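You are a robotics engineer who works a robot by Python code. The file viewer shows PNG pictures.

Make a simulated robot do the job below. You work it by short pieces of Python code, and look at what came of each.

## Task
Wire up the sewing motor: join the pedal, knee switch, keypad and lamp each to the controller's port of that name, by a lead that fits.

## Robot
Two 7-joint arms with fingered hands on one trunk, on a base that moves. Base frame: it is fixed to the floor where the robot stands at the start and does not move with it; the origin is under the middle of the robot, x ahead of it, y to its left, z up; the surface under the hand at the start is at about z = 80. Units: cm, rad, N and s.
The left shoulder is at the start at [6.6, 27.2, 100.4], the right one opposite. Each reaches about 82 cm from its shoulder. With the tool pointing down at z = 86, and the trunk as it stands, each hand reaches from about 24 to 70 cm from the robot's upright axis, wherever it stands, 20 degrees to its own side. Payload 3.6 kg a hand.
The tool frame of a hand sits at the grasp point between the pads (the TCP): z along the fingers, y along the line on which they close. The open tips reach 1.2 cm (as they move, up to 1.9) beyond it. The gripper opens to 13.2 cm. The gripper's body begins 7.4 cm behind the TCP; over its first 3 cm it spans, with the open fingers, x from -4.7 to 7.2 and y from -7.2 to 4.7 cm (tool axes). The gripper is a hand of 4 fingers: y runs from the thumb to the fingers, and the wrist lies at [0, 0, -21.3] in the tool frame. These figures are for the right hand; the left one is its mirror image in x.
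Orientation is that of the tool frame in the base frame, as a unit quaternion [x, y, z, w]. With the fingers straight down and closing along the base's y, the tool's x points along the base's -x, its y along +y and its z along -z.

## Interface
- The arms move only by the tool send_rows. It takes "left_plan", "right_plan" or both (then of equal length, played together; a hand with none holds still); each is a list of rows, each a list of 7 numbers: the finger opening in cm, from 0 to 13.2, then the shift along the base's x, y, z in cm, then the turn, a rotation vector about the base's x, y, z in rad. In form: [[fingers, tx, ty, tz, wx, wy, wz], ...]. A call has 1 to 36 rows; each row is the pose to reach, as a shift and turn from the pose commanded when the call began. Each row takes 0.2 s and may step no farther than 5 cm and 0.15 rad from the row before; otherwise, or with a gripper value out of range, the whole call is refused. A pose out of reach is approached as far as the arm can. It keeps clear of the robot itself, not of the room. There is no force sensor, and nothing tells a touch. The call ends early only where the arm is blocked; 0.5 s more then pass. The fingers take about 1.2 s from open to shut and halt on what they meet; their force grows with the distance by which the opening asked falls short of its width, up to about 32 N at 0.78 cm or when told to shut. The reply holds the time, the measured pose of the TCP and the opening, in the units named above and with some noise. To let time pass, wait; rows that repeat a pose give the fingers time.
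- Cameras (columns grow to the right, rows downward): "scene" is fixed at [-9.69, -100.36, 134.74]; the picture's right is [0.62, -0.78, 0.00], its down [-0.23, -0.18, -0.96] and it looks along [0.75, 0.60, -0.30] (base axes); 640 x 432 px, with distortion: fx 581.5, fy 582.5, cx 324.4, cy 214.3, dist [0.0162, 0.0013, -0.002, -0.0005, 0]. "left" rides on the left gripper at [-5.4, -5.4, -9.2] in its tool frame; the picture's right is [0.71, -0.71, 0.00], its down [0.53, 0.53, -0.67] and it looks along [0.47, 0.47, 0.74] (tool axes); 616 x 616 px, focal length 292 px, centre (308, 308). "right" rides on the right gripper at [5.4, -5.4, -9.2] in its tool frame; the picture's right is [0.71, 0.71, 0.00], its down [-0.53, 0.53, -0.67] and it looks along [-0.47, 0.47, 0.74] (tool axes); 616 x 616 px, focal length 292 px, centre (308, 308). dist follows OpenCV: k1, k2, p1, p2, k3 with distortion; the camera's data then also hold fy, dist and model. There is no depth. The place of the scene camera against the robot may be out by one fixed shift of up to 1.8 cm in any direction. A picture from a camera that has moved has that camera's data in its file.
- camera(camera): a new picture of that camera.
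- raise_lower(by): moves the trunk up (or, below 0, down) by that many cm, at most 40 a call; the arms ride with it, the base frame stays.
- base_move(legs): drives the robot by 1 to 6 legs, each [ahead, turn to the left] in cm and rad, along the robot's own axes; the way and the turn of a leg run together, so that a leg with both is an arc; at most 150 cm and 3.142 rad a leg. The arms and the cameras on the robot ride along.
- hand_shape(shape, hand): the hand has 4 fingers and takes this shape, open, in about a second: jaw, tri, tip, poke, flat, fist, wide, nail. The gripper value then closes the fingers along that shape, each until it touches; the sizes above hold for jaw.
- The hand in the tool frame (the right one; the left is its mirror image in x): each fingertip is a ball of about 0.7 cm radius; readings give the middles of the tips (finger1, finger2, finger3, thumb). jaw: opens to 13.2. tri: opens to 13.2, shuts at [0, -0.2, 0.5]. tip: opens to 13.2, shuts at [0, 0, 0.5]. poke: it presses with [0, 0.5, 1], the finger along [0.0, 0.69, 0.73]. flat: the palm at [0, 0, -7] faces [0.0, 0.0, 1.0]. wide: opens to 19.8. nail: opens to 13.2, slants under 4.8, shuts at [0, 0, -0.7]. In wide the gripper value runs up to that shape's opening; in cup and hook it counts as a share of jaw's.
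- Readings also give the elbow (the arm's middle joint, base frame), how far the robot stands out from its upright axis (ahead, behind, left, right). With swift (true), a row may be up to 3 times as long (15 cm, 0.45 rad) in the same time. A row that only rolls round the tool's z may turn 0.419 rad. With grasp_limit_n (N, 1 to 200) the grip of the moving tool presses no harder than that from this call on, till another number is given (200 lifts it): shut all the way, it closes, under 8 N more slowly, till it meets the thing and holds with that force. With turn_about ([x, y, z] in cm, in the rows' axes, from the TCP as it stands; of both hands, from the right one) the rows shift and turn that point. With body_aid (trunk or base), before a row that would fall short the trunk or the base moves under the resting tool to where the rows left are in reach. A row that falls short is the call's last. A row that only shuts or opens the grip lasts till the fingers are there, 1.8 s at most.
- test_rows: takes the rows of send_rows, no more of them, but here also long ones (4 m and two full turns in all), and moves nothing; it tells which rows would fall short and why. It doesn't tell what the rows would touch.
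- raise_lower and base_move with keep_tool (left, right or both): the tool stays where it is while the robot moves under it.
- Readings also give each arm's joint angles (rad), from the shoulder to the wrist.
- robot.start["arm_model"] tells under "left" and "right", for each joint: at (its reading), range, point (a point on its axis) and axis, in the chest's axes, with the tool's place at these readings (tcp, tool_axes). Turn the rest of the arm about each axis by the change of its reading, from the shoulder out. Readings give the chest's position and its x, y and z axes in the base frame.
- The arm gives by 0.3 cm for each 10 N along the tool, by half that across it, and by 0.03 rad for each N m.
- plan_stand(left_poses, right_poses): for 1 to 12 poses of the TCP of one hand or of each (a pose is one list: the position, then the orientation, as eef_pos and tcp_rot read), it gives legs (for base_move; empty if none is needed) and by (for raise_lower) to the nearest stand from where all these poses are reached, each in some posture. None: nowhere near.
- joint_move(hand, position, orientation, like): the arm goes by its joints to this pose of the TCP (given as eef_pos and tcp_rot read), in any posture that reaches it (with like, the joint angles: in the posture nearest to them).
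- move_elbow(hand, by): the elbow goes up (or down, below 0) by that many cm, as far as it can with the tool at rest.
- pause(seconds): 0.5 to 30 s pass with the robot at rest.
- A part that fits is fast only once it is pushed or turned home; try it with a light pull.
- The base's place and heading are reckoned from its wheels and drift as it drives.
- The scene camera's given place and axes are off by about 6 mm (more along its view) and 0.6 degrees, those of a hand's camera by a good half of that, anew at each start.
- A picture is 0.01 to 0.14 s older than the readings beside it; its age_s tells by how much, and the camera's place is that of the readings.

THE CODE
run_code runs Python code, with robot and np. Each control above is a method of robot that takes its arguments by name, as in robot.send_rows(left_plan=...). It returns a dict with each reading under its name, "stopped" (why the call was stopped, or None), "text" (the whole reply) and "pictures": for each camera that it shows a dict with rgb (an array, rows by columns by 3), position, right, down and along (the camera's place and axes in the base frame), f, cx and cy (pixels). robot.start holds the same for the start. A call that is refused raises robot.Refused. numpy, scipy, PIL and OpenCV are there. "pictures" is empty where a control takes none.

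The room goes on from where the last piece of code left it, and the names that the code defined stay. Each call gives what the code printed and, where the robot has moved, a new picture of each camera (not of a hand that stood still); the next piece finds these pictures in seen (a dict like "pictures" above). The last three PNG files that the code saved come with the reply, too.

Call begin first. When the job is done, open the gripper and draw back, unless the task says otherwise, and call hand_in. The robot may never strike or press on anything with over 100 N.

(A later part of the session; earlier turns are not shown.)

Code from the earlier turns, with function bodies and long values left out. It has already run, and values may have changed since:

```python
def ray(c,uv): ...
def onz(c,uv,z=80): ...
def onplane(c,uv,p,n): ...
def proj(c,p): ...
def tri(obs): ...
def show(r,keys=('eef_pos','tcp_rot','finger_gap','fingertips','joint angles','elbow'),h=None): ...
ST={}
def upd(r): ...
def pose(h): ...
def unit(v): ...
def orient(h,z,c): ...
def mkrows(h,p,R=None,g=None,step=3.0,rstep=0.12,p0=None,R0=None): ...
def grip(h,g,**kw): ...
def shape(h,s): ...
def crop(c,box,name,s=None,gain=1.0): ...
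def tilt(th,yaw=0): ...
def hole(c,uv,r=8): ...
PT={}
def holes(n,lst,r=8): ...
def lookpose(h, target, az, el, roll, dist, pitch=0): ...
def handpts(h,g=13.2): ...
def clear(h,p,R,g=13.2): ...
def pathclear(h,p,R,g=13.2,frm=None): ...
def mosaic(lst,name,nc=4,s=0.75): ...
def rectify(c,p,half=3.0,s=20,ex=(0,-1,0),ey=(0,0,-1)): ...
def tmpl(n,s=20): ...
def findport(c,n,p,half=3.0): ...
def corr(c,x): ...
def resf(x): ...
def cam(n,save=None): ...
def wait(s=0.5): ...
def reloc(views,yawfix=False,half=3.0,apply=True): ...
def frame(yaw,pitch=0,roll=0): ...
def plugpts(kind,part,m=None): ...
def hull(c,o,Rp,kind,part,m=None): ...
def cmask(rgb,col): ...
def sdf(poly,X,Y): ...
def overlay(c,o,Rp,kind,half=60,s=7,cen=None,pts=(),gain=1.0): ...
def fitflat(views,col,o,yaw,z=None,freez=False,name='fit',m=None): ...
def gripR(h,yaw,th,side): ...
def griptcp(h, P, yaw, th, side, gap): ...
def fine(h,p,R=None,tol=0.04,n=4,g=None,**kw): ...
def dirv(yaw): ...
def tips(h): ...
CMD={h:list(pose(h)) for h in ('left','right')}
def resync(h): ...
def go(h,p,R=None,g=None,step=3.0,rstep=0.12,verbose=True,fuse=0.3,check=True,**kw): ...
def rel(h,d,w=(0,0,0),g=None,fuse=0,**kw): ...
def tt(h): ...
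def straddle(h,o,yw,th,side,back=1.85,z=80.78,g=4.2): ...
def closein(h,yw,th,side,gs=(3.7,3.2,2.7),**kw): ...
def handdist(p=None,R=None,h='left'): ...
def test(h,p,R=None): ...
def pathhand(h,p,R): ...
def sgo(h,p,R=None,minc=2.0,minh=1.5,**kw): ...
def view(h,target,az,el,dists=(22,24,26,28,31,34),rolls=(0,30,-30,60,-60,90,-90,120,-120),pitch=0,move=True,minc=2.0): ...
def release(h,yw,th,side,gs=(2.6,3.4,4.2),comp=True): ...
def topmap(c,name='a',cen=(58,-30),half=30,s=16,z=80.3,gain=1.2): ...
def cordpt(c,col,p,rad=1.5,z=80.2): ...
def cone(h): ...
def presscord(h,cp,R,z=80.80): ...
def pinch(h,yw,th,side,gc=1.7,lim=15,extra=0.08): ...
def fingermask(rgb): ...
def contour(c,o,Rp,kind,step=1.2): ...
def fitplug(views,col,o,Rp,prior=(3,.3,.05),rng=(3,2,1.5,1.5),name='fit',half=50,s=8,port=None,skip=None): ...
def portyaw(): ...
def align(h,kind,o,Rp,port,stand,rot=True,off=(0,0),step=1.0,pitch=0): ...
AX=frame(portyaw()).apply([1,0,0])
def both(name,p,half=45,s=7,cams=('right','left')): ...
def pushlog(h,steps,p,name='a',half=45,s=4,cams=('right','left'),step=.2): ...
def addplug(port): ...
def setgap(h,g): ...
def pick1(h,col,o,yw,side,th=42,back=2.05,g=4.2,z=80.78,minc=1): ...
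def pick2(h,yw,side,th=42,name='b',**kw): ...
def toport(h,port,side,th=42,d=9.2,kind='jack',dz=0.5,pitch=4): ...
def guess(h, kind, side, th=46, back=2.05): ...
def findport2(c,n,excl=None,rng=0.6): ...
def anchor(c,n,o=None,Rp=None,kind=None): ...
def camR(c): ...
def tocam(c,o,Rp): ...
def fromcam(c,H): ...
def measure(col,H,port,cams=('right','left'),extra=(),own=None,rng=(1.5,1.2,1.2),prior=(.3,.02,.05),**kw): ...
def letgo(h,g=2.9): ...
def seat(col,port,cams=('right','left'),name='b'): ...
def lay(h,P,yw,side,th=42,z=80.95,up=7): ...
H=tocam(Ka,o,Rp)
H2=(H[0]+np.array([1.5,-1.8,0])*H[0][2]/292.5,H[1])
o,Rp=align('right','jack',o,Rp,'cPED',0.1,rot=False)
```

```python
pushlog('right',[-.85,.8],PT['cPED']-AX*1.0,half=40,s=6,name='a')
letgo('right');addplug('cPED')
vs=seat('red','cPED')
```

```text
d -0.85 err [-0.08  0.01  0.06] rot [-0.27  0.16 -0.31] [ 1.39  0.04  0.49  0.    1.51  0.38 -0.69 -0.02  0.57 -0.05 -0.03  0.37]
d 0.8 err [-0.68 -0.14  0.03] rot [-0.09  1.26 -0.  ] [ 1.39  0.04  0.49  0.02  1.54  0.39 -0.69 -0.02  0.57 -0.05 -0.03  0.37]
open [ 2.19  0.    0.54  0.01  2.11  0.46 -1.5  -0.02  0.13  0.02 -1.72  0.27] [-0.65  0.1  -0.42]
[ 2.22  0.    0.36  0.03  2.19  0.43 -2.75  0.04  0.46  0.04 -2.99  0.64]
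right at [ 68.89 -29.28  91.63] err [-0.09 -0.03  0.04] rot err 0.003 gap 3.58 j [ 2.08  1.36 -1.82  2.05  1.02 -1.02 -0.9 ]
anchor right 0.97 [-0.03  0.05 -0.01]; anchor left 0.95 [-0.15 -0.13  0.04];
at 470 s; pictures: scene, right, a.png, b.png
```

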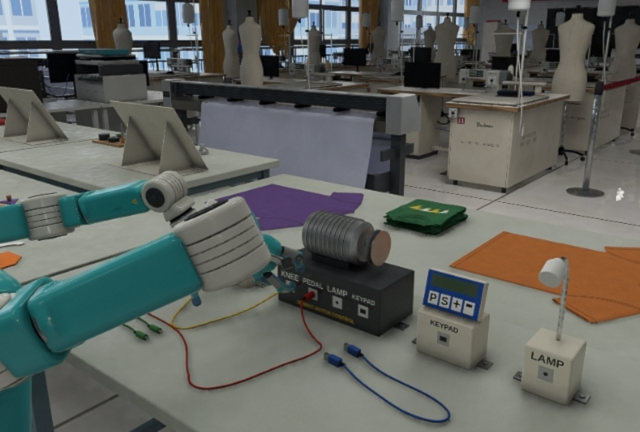

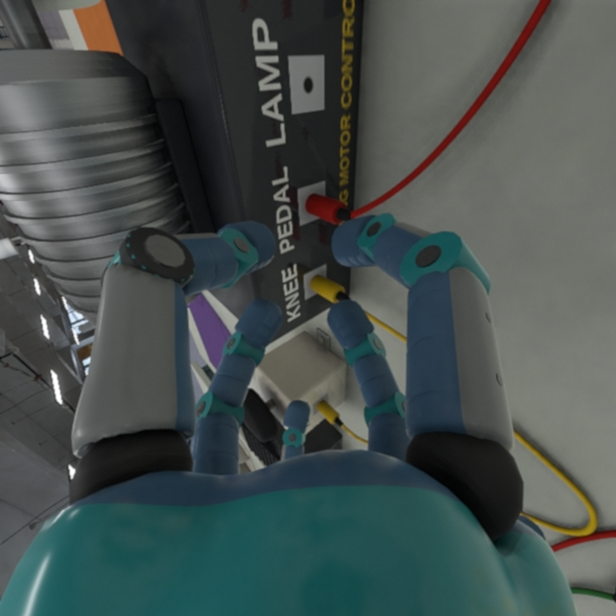

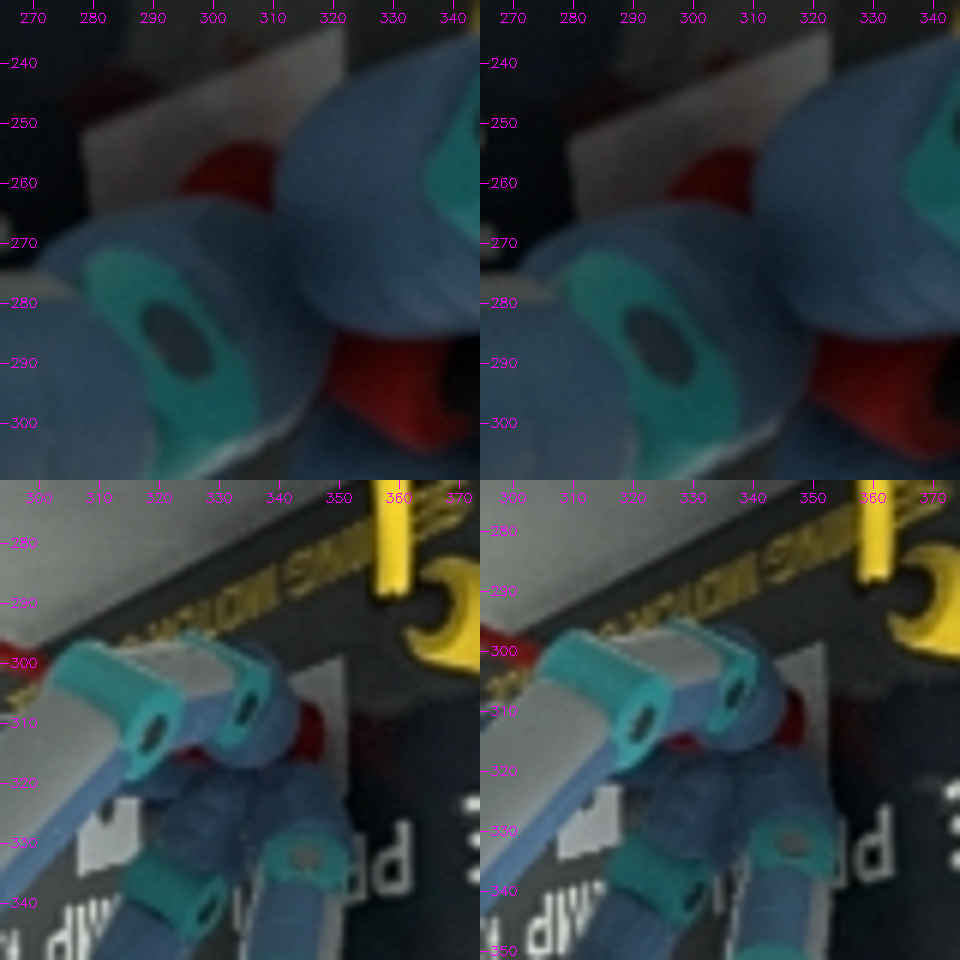

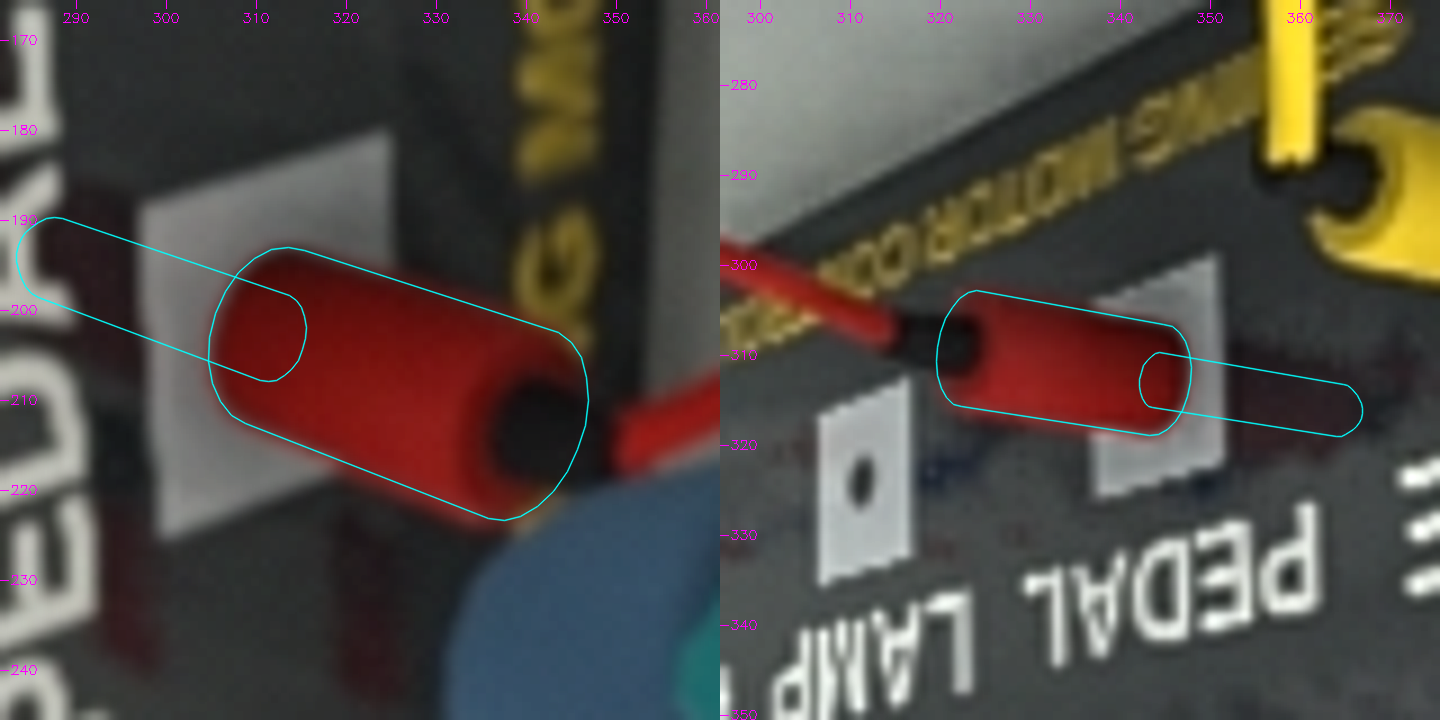

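```python
rel('left',[-3,14,10])
rel('right',[-10,-6,8])
setgap('right',13.2)
T5=view('left',[59,9,80],-20,55,dists=(26,30),rolls=(30,60,0,90))
topmap(T5,'a',cen=(58,6),half=18,s=24);
```

```text
left at [61.83 -1.98 98.66] err [ 0.09 -0.05  0.13] rot err 0.004 gap 13.18 j [ 1.74  0.59 -0.8   1.54 -1.64  1.52  2.63]
right at [ 58.97 -35.39  99.54] err [-0.01 -0.14 -0.05] rot err 0.003 gap 3.58 j [ 2.26  1.76 -1.72  2.29  1.29 -1.18 -1.17]
view 26 30 [51.22 12.06 91.3 ]
at 477 s; pictures: scene, right, left, a.png
```

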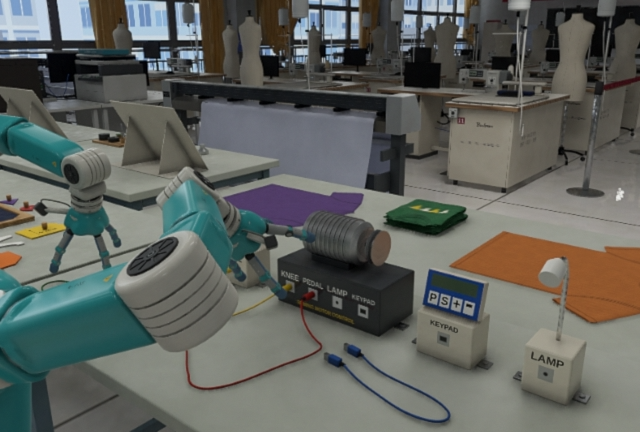

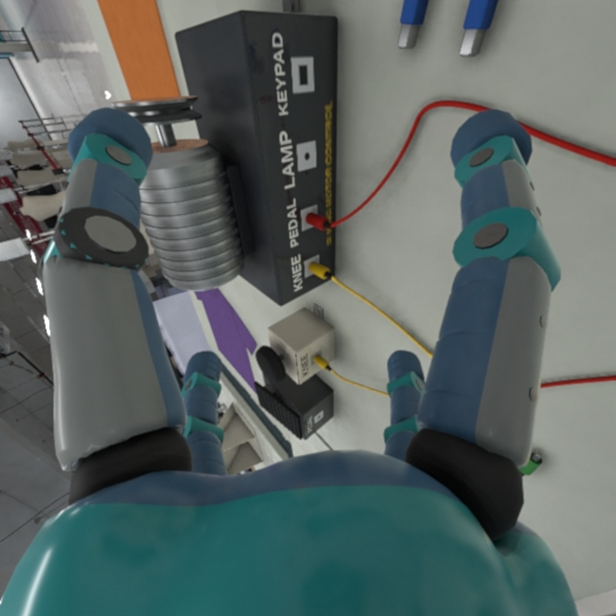

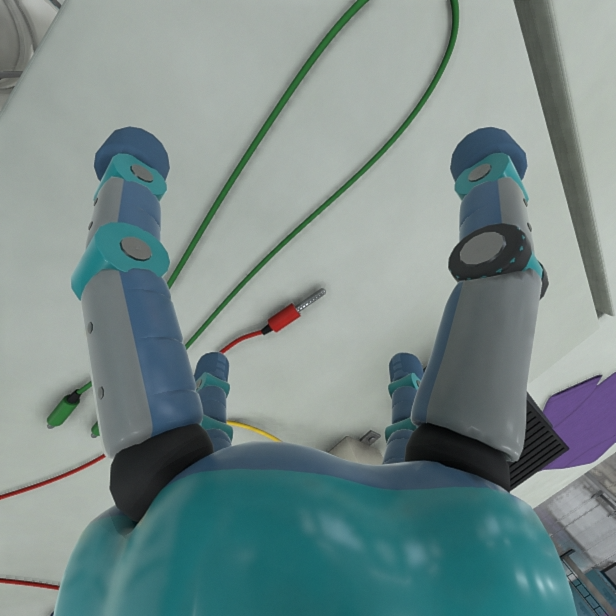

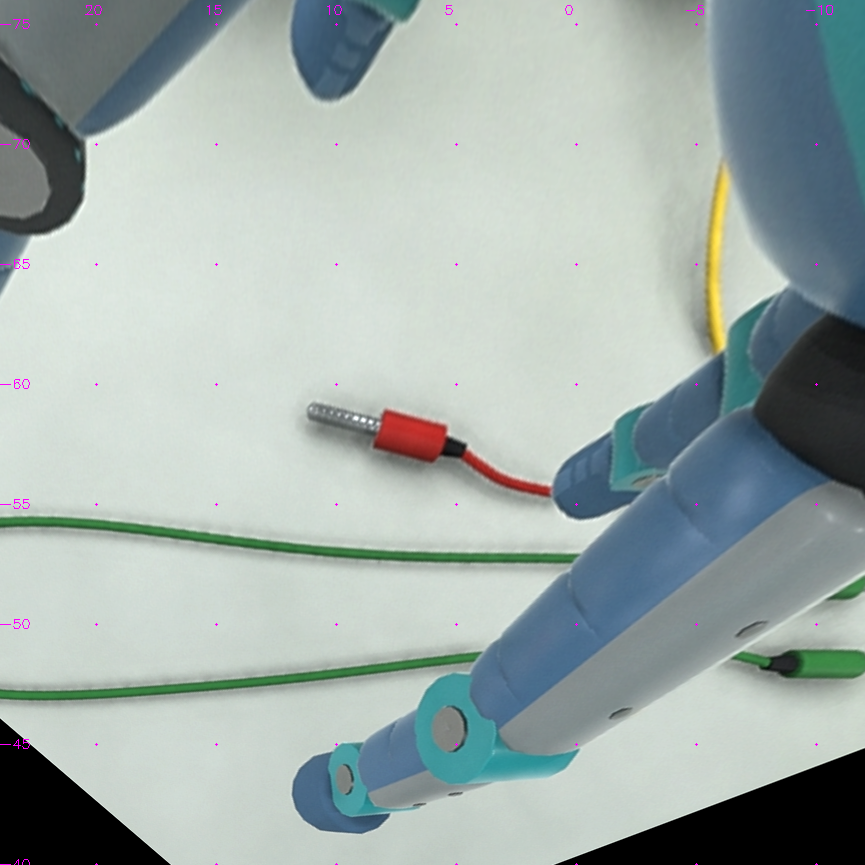

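```python
oP,yP=fitflat([T5],'red',[57.9,8.1],77,name='c')
setgap('left',4.2)
for side in 'LR':
    p,R=griptcp('left',oP-dirv(yP)*2+[0,0,3],yP,42,side,4.2);print(side,test('left',p,R).split('\n')[0][:300])
p,R=griptcp('left',PT['dPED']-AX*2,-1,46,'L',1.6);print(test('left',p,R).split('\n')[0][:300])
print(ST['left_joint angles'])
```

```text
red front centre [57.92  8.27 80.65] yaw 75.3
L left hand would fall short: row 3 (row 3: the arm would meet the robot's body; short by 2.6 cm and 0.157 rad; another posture of the arm reaches the last pose; with body_aid the robot looks for a place from which the rows are in reach)
R every row is in reach
every row is in reach
[2.236, 0.763, -1.613, 1.831, -1.143, 1.665, 3.018]
at 482 s; pictures: scene, left, c.png
```

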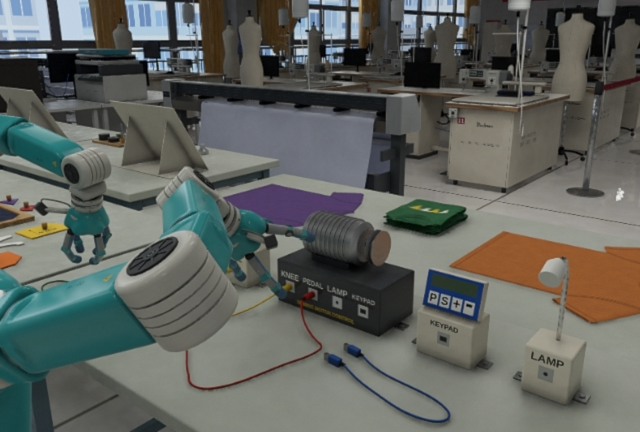

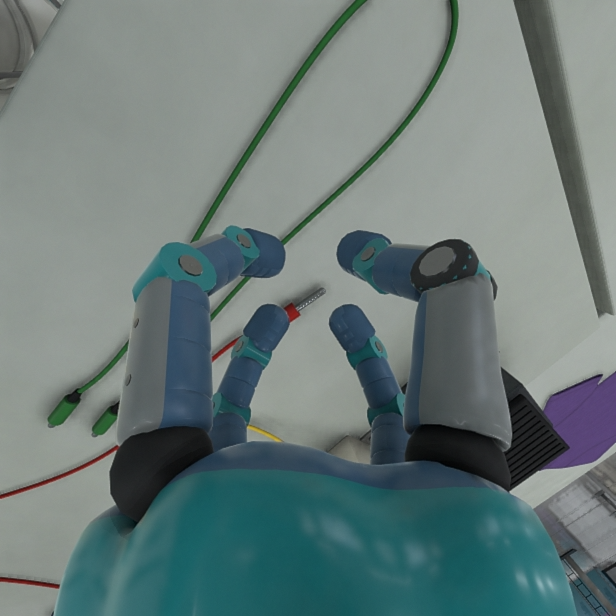

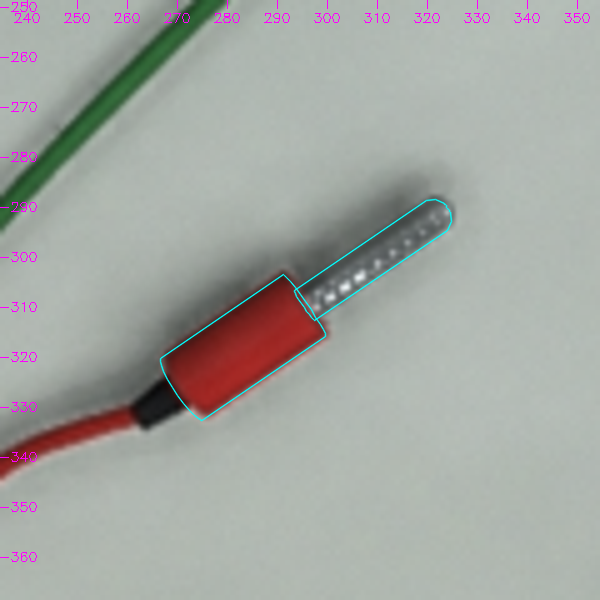

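```python
p,R=griptcp('left',[60,14,92],10,42,'L',4.2);sgo('left',p,R)
for yy in (45,60,yP):
    p,R=griptcp('left',oP-dirv(yP)*2+[0,0,.2],yy,42,'L',4.2);print(yy,test('left',p,R).split('\n')[0][:300])
print(ST['left_elbow'])
```

```text
left at [61.17 14.03 93.6 ] err [ 0.08 -0.16 -0.07] rot err 0.005 gap 4.1 j [ 2.22  0.98 -1.66  2.08 -1.82  1.38  2.57]
45 left hand would fall short: row 3 (row 3: joint 6, 7 at its end (1 is at the shoulder); short by 3.1 cm and 0.14 rad; another posture of the arm reaches the last pose; with body_aid the robot looks for a place from which the rows are in reach)
60 left hand would fall short: row 3 (row 3: the arm would meet the robot's body; short by 3.4 cm and 0.227 rad; another posture of the arm reaches the last pose; with body_aid the robot looks for a place from which the rows are in reach)
75.26269713639635 left hand would fall short: row 3, 4 (row 3: the arm would meet the robot's body; short by 1.1 cm and 0.087 rad; another posture of the arm reaches the last pose; with body_aid the robot looks for a place from which the rows are in reach)
[40.61, 39.17, 116.41]
at 483 s; pictures: scene, left
```

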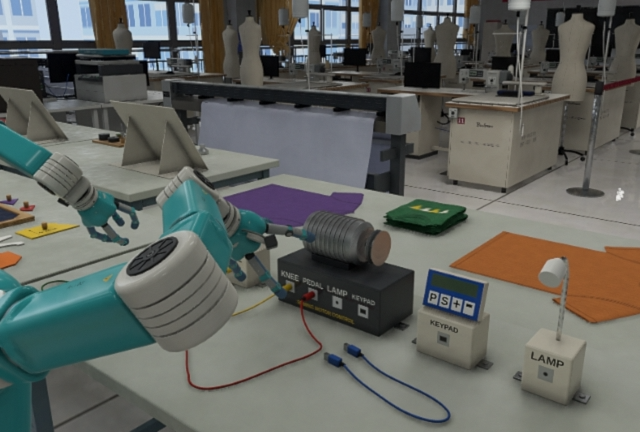

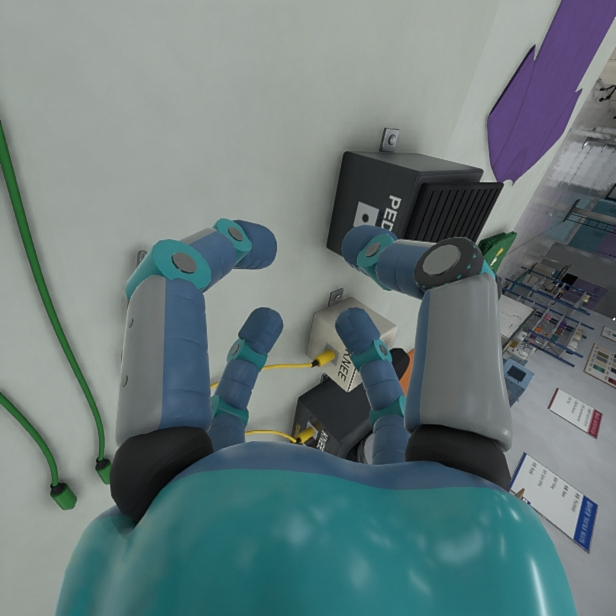

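```python
sgo('left',[58,38,102],orient('left',tilt(25,-25),[0,1,0]))
setgap('left',13.2)
setgap('right',4.2)
p,R=griptcp('right',[56,-2,94],45,42,'R',4.2);sgo('right',p,R)
p,R=griptcp('right',oP-dirv(yP)*2+[0,0,.2],yP,42,'R',4.2);print(test('right',p,R).split('\n')[0][:300])
for th in (44,48,52):
    p,R=griptcp('right',PT['dPED']-AX*1.0,-1,th,'R',1.6);print(th,test('right',p,R).split('\n')[0][:300])
```

```text
left at [ 57.98  38.08 102.09] err [-0.02  0.08  0.09] rot err 0.004 gap 4.1 j [ 2.18  1.7  -1.56  1.79 -1.16  1.44  1.33]
right at [56.78 -1.1  95.57] err [-0.01  0.11 -0.1 ] rot err 0.005 gap 4.11 j [ 2.22  0.97 -1.6   2.06  1.52 -0.81 -1.41]
every row is in reach
44 right hand would fall short: row 4 (row 4: the arm would meet the robot's body; short by 2.9 cm and 0.087 rad; no clear posture reaches the last pose from here; it does with the base 10.0 cm ahead and 0.0 to the left and the trunk moved by -15.0; it does with the tool turned by [0.384, 0.0, 0.367] r
48 right hand would fall short: row 4 (row 4: the arm would meet the robot's body; short by 1.9 cm and 0.07 rad; no clear posture reaches the last pose from here; it does with the base 10.0 cm ahead and 0.0 to the left and the trunk moved by -15.0; it does with the tool turned by [0.175, 0.0, 0.192] ra
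52 right hand would fall short: row 4 (row 4: the arm would meet the robot's body; short by 1.9 cm and 0.07 rad; the last pose is in reach with the trunk moved by -20.0 cm; with body_aid the robot looks for a place from which the rows are in reach)
at 494 s; pictures: scene, right, left
```

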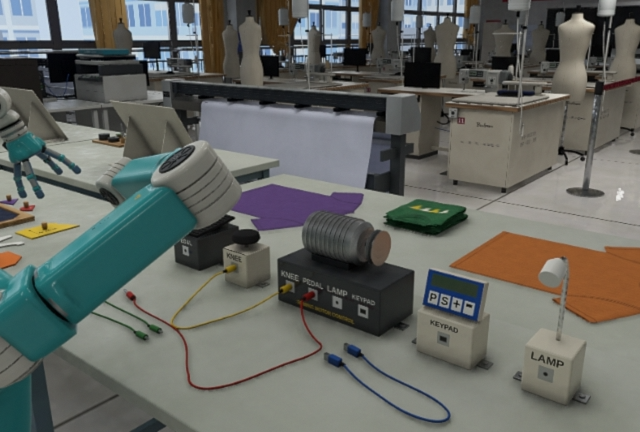

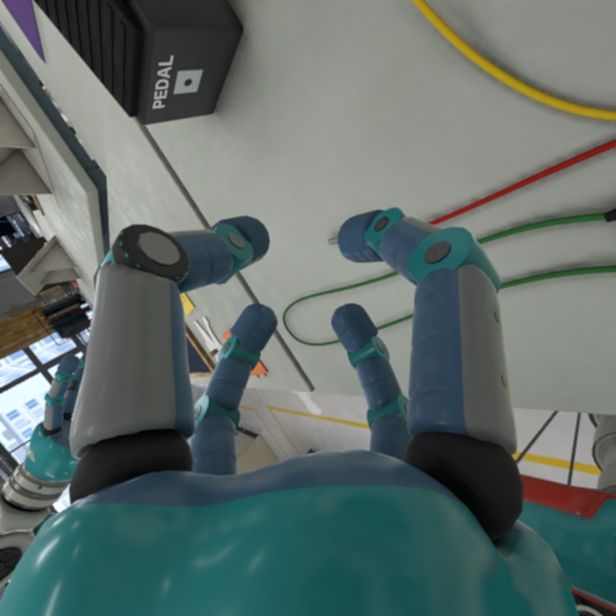

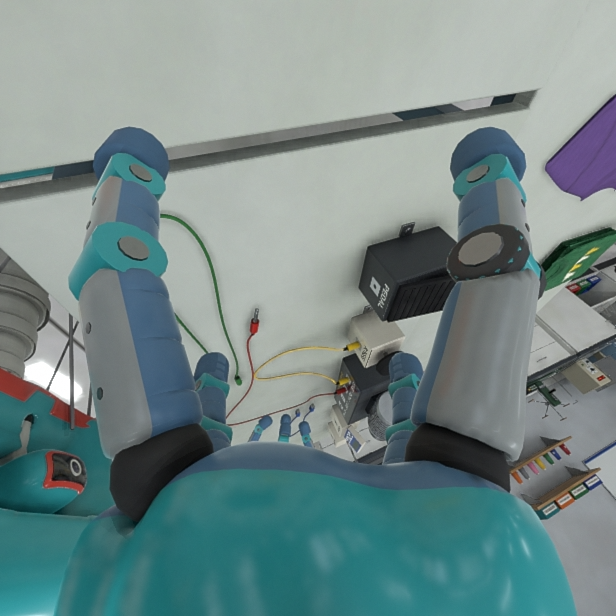

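```python
c=pick1('right','red',oP,yP,'R',back=1.85)
pick2('right',yP,'R')
p,R=griptcp('right',[65,10,81],5,42,'R',1.6);print(test('right',p,R).split('\n')[0][:300])
```

```text
right at [57.62  7.61 88.51] err [-0.11  0.05  0.19] rot err 0.005 gap 4.11 j [ 1.96  0.72 -1.51  1.76  1.78 -0.66 -2.22]
right at [57.89  7.36 82.52] err [ 0.16 -0.2   0.07] rot err 0.005 gap 4.11 j [ 1.85  0.67 -1.58  1.76  1.63 -0.57 -2.18]
[59.51  5.74 80.79 55.81  6.78 80.81 56.46  9.5  83.5  60.13  8.64 83.37]
pre [ 2.12 -0.01  0.49 -0.06  2.08  0.52 -2.33 -0.07  0.5   0.05 -2.29  0.55] [80.74 80.75 82.87 82.76]
shut [ 1.55 -0.03  0.47  0.02  1.36  0.34 -0.56  0.05  0.53  0.09 -0.42  0.39] [80.96 81.12 81.88 81.9 ] 0.8
right at [57.78  6.88 84.74] err [ 0.21 -0.04 -0.04] rot err 0.006 gap 0.8 j [ 1.89  0.71 -1.57  1.78  1.7  -0.59 -2.21]
[ 1.55 -0.03  0.47  0.01  1.44  0.45 -0.56  0.05  0.53 -0.03 -0.48  0.35]
every row is in reach
at 507 s; pictures: scene, right, a.png, b.png
```

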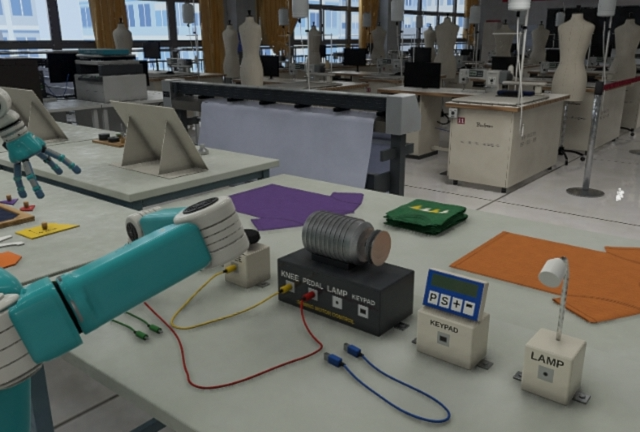

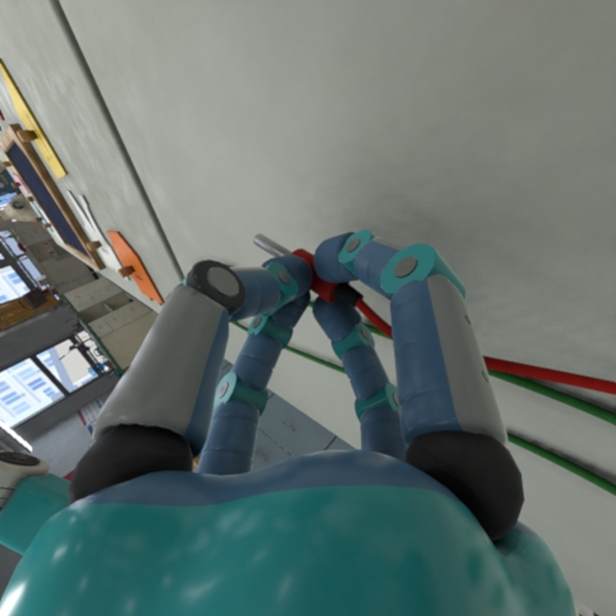

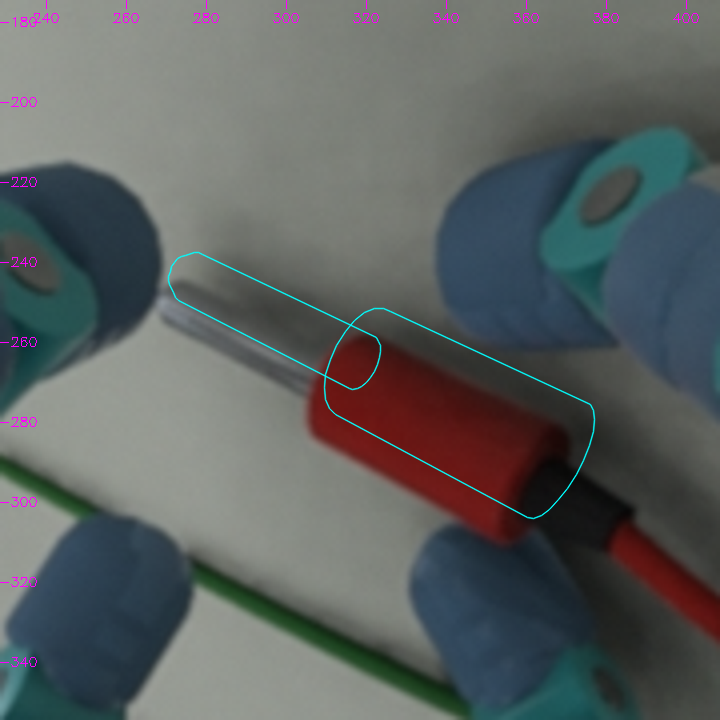

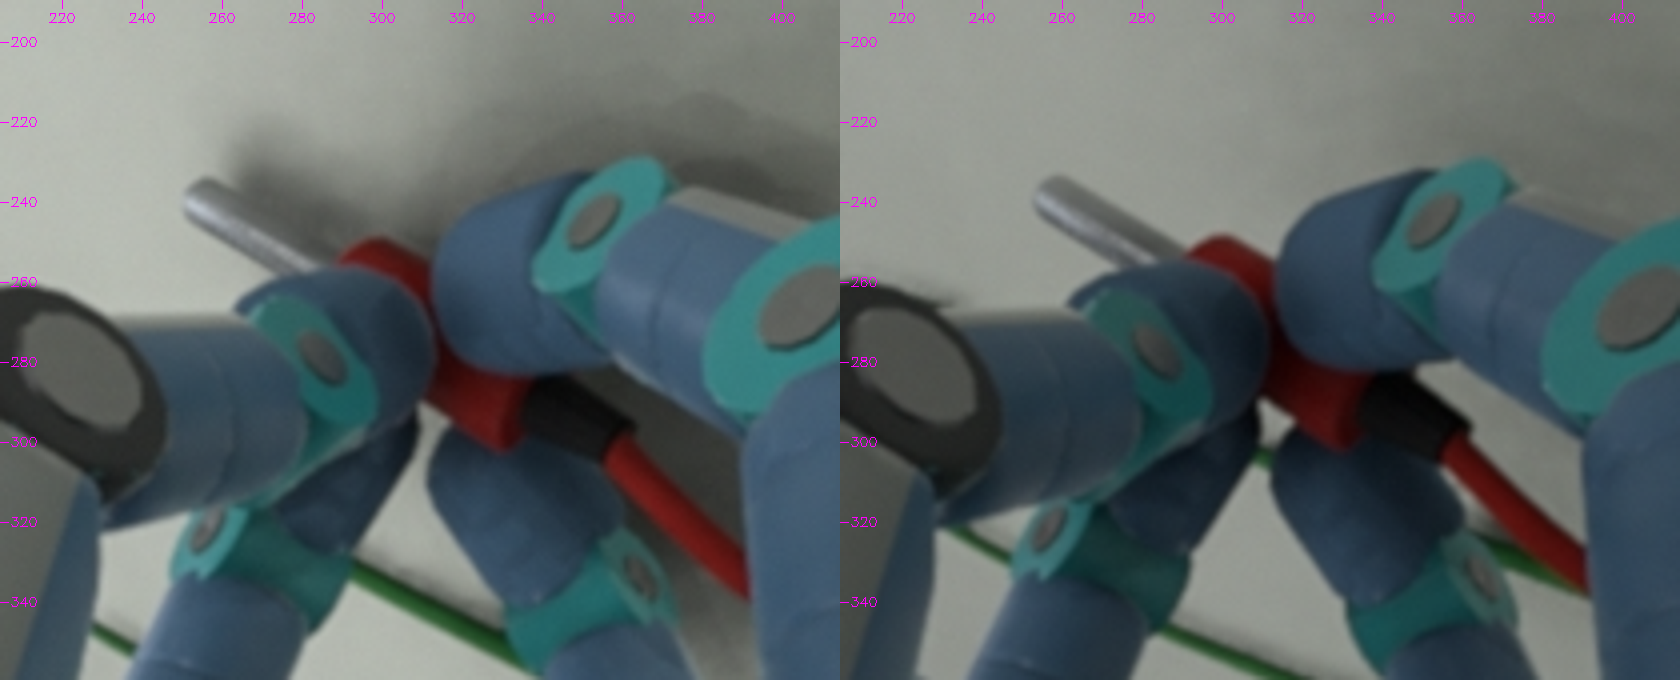

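```python
lay('right',[65,10],5,'R')
rel('right',[-6,-28,8])
setgap('right',13.2)
T5=view('left',[66,10,80],-20,55,dists=(24,28),rolls=(60,90,30))
topmap(T5,'a',cen=(62,6),half=16,s=26);
```

```text
right at [65.59 10.01 84.94] err [ 0.16 -0.03 -0.07] rot err 0.005 gap 0.79 j [ 2.08  0.24 -1.65  1.38  1.22 -1.21 -0.71]
right at [65.66  9.82 82.15] err [ 0.23 -0.22  0.14] rot err 0.004 gap 0.85 j [ 2.04  0.22 -1.68  1.39  1.17 -1.19 -0.67]
[81.09 81.13 82.04 82.09]
[ 2.87  0.03  0.58  0.04  2.91  0.59 -2.7  -0.06  0.43  0.04 -2.72  0.52]
right at [66.32 10.29 89.43] err [ 0.27  0.2  -0.15] rot err 0.004 gap 4.23 j [ 2.12  0.26 -1.59  1.33  1.28 -1.24 -0.81]
right at [ 60.1  -18.1   97.78] err [ 0.05 -0.19  0.2 ] rot err 0.002 gap 4.23 j [ 2.19  1.25 -1.57  2.17  1.38 -1.24 -0.96]
view 24 60 [59.47 12.77 89.75]
at 522 s; pictures: scene, right, left, a.png
```

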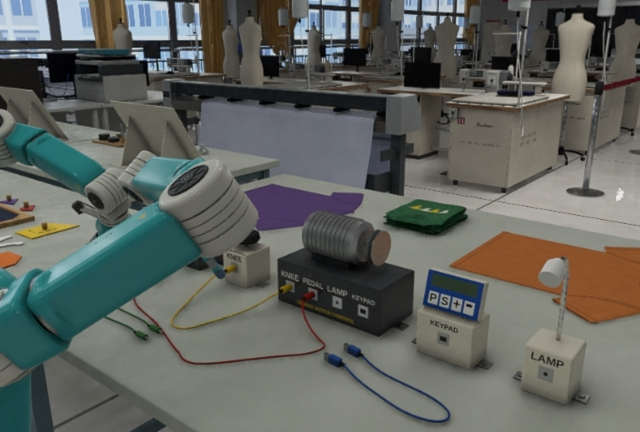

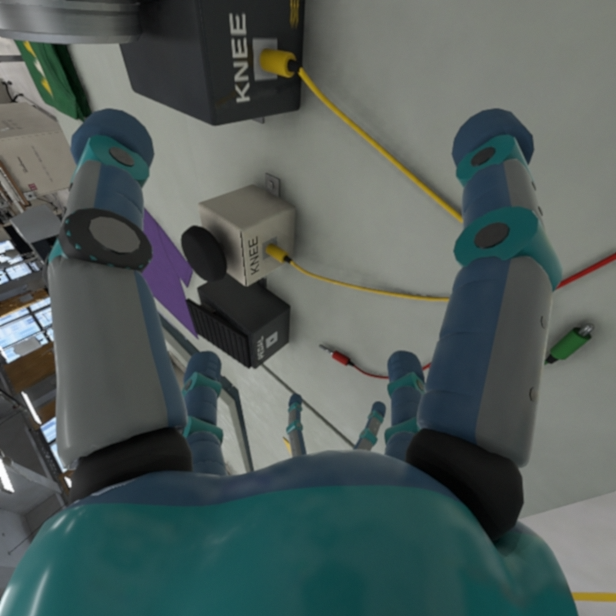

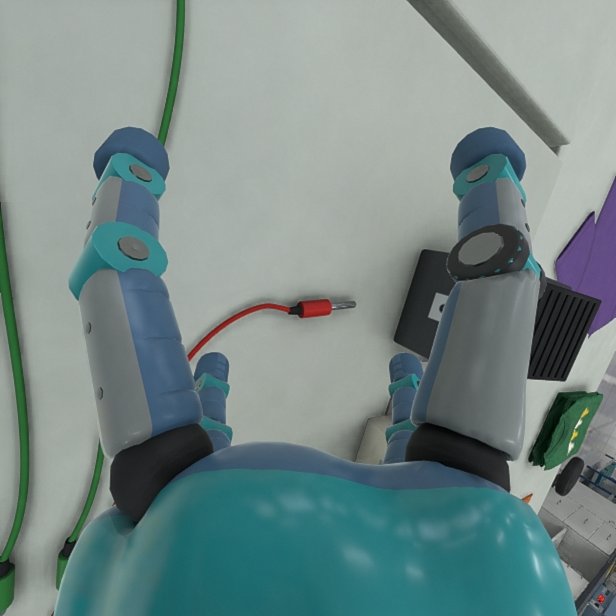

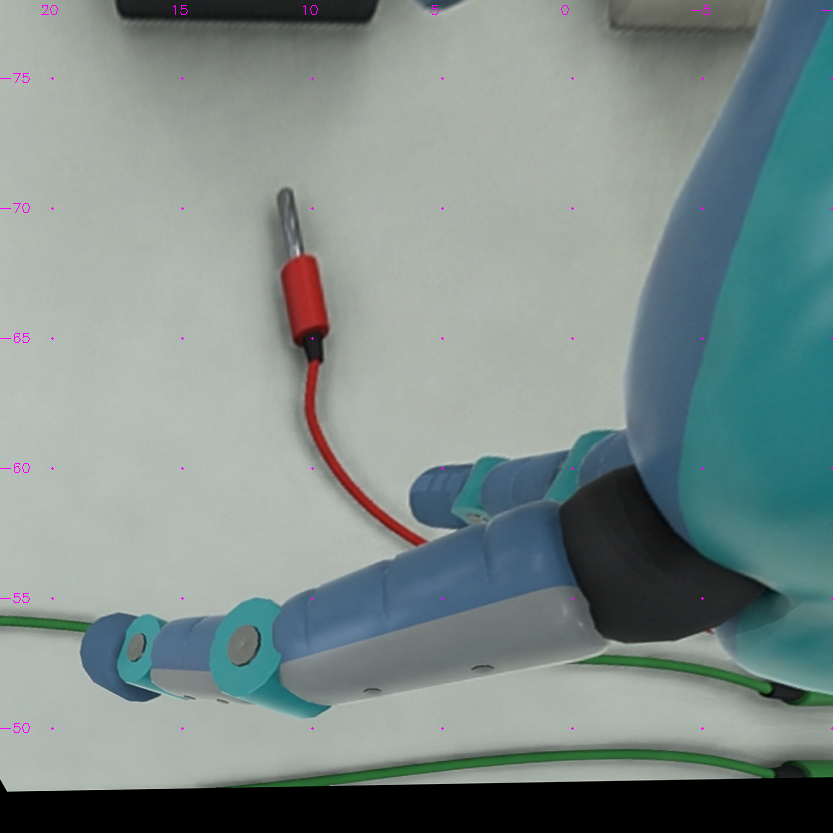

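```python
oP,yP=fitflat([T5],'red',[67.6,10.6],10,name='c')
p,R=griptcp('left',oP-dirv(yP)*2+[0,0,.2],yP,42,'L',4.2);print(test('left',p,R).split('\n')[0][:300])
c=pick1('left','red',oP,yP,'L',z=81.1)
for i in range(4):
    rel('left',[0,0,-.12],verbose=False);print(pose('left')[0]-CMD['left'][0],tt('left')[:6],tips('left')[:2,2])
c=cam('left');o2,y2=fitflat([c],'red',oP,yP,name='b',freez=False)
```

```text
red front centre [67.54 10.62 80.65] yaw 10.6
every row is in reach
left at [66.72 10.3  88.34] err [ 0.1  -0.15  0.02] rot err 0.005 gap 4.14 j [ 2.11  0.76 -1.74  1.84 -1.92  1.29  2.58]
left at [66.42 10.3  82.61] err [-0.2  -0.15 -0.16] rot err 0.004 gap 4.14 j [ 2.03  0.72 -1.8   1.87 -2.04  1.25  2.69]
[65.04 11.98 80.94 65.69  8.29 80.92 68.52  8.8  83.53 67.85 12.56 83.6 ]
[-0.05 -0.   -0.04] [-2.69  0.    0.53 -0.06  2.67  0.53] [80.94 80.92]
[-0.05  0.08 -0.08] [-2.69  0.    0.53 -0.06  2.67  0.53] [80.78 80.76]
[-0.03 -0.03 -0.  ] [-2.69  0.    0.53 -0.06  2.67  0.53] [80.74 80.72]
[-0.04 -0.04  0.1 ] [-2.69  0.    0.53 -0.06  2.67  0.53] [80.72 80.7 ]
red front centre [67.39 10.41 80.65] yaw 11.2
at 533 s; pictures: scene, left, c.png, a.png, b.png
```

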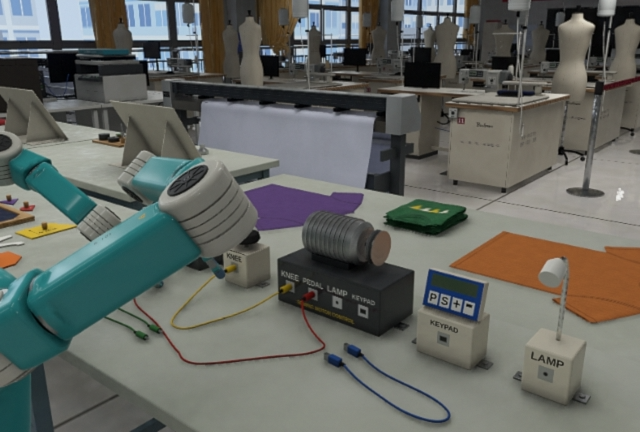

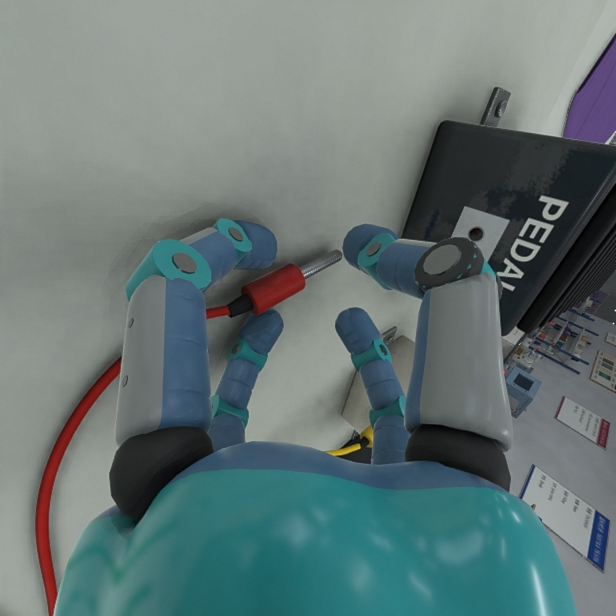

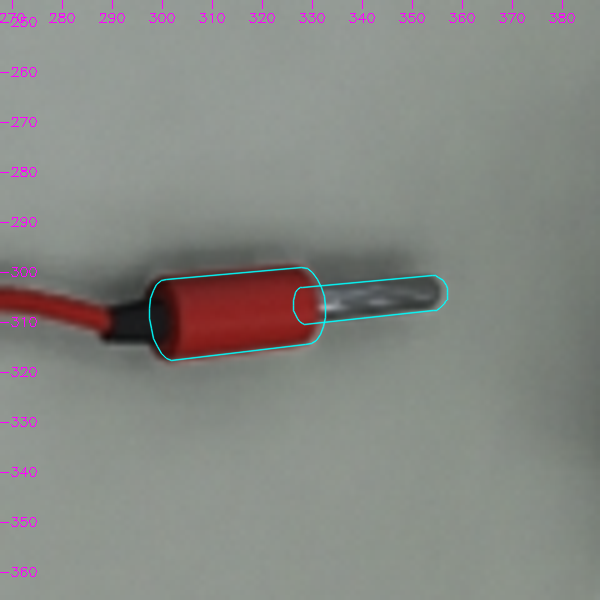

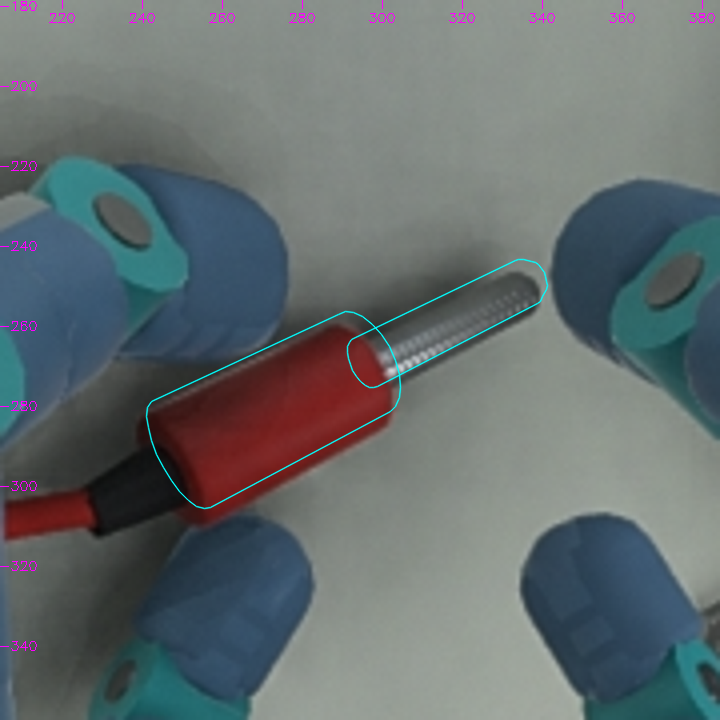

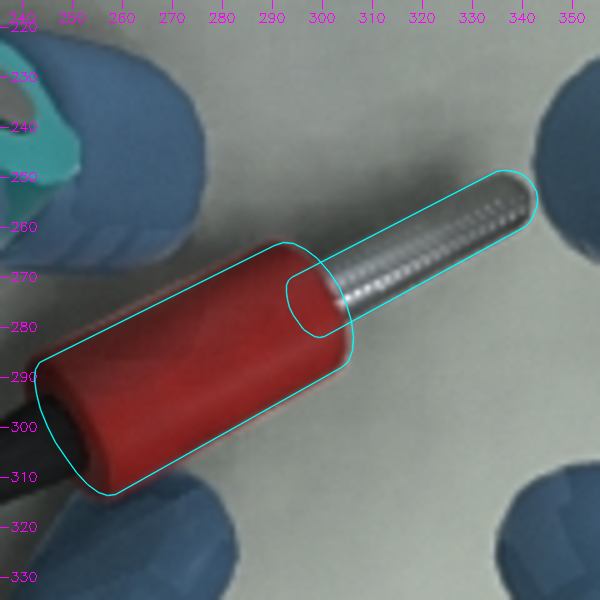

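```python
rel('left',[-.12,-.15,.15],verbose=False)
pick2('left',yP,'L')
toport('left','dPED','L',d=12.5,pitch=4)
E1=view('right',PT['dPED']-AX*4.5,60,16,dists=(26,28,31,34,37))
K1=cam('left')
o,Rp=guess('left','jack','L',th=46)
Ka=anchor(K1,'dPED');Ea=anchor(E1,'dPED')
mosaic([overlay(c,o,Rp,'jack',half=60,s=7,gain=1.2) for c in (Ka,Ea)],'a',2,1)
```

```text
pre [-2.14  0.06  0.41 -0.03  1.99  0.43  2.27  0.03  0.46  0.08 -2.26  0.49] [80.81 80.88 82.89 82.91]
shut [-1.55 -0.03  0.37 -0.01  1.44  0.46  0.61  0.06  0.55 -0.04 -0.52  0.42] [80.94 80.91 81.8  81.86] 0.88
left at [65.86 10.09 84.81] err [ 0.01 -0.09  0.04] rot err 0.004 gap 0.88 j [ 2.06  0.73 -1.77  1.89 -2.    1.28  2.68]
[-1.55 -0.03  0.37 -0.01  1.44  0.46  0.61  0.06  0.55 -0.04 -0.52  0.42]
left at [65.03 12.64 85.94] err [-0.02 -0.02 -0.28] rot err 0.003 gap 0.88 j [ 2.05  0.91 -1.8   2.07 -2.17  1.17  2.59]
view 28 -30 [65.12 -1.02 88.7 ]
anchor left 0.97 [ 0.03 -0.01  0.08]; anchor right 0.96 [0.05 0.01 0.13];
at 544 s; pictures: scene, right, left, b.png, a.png
```

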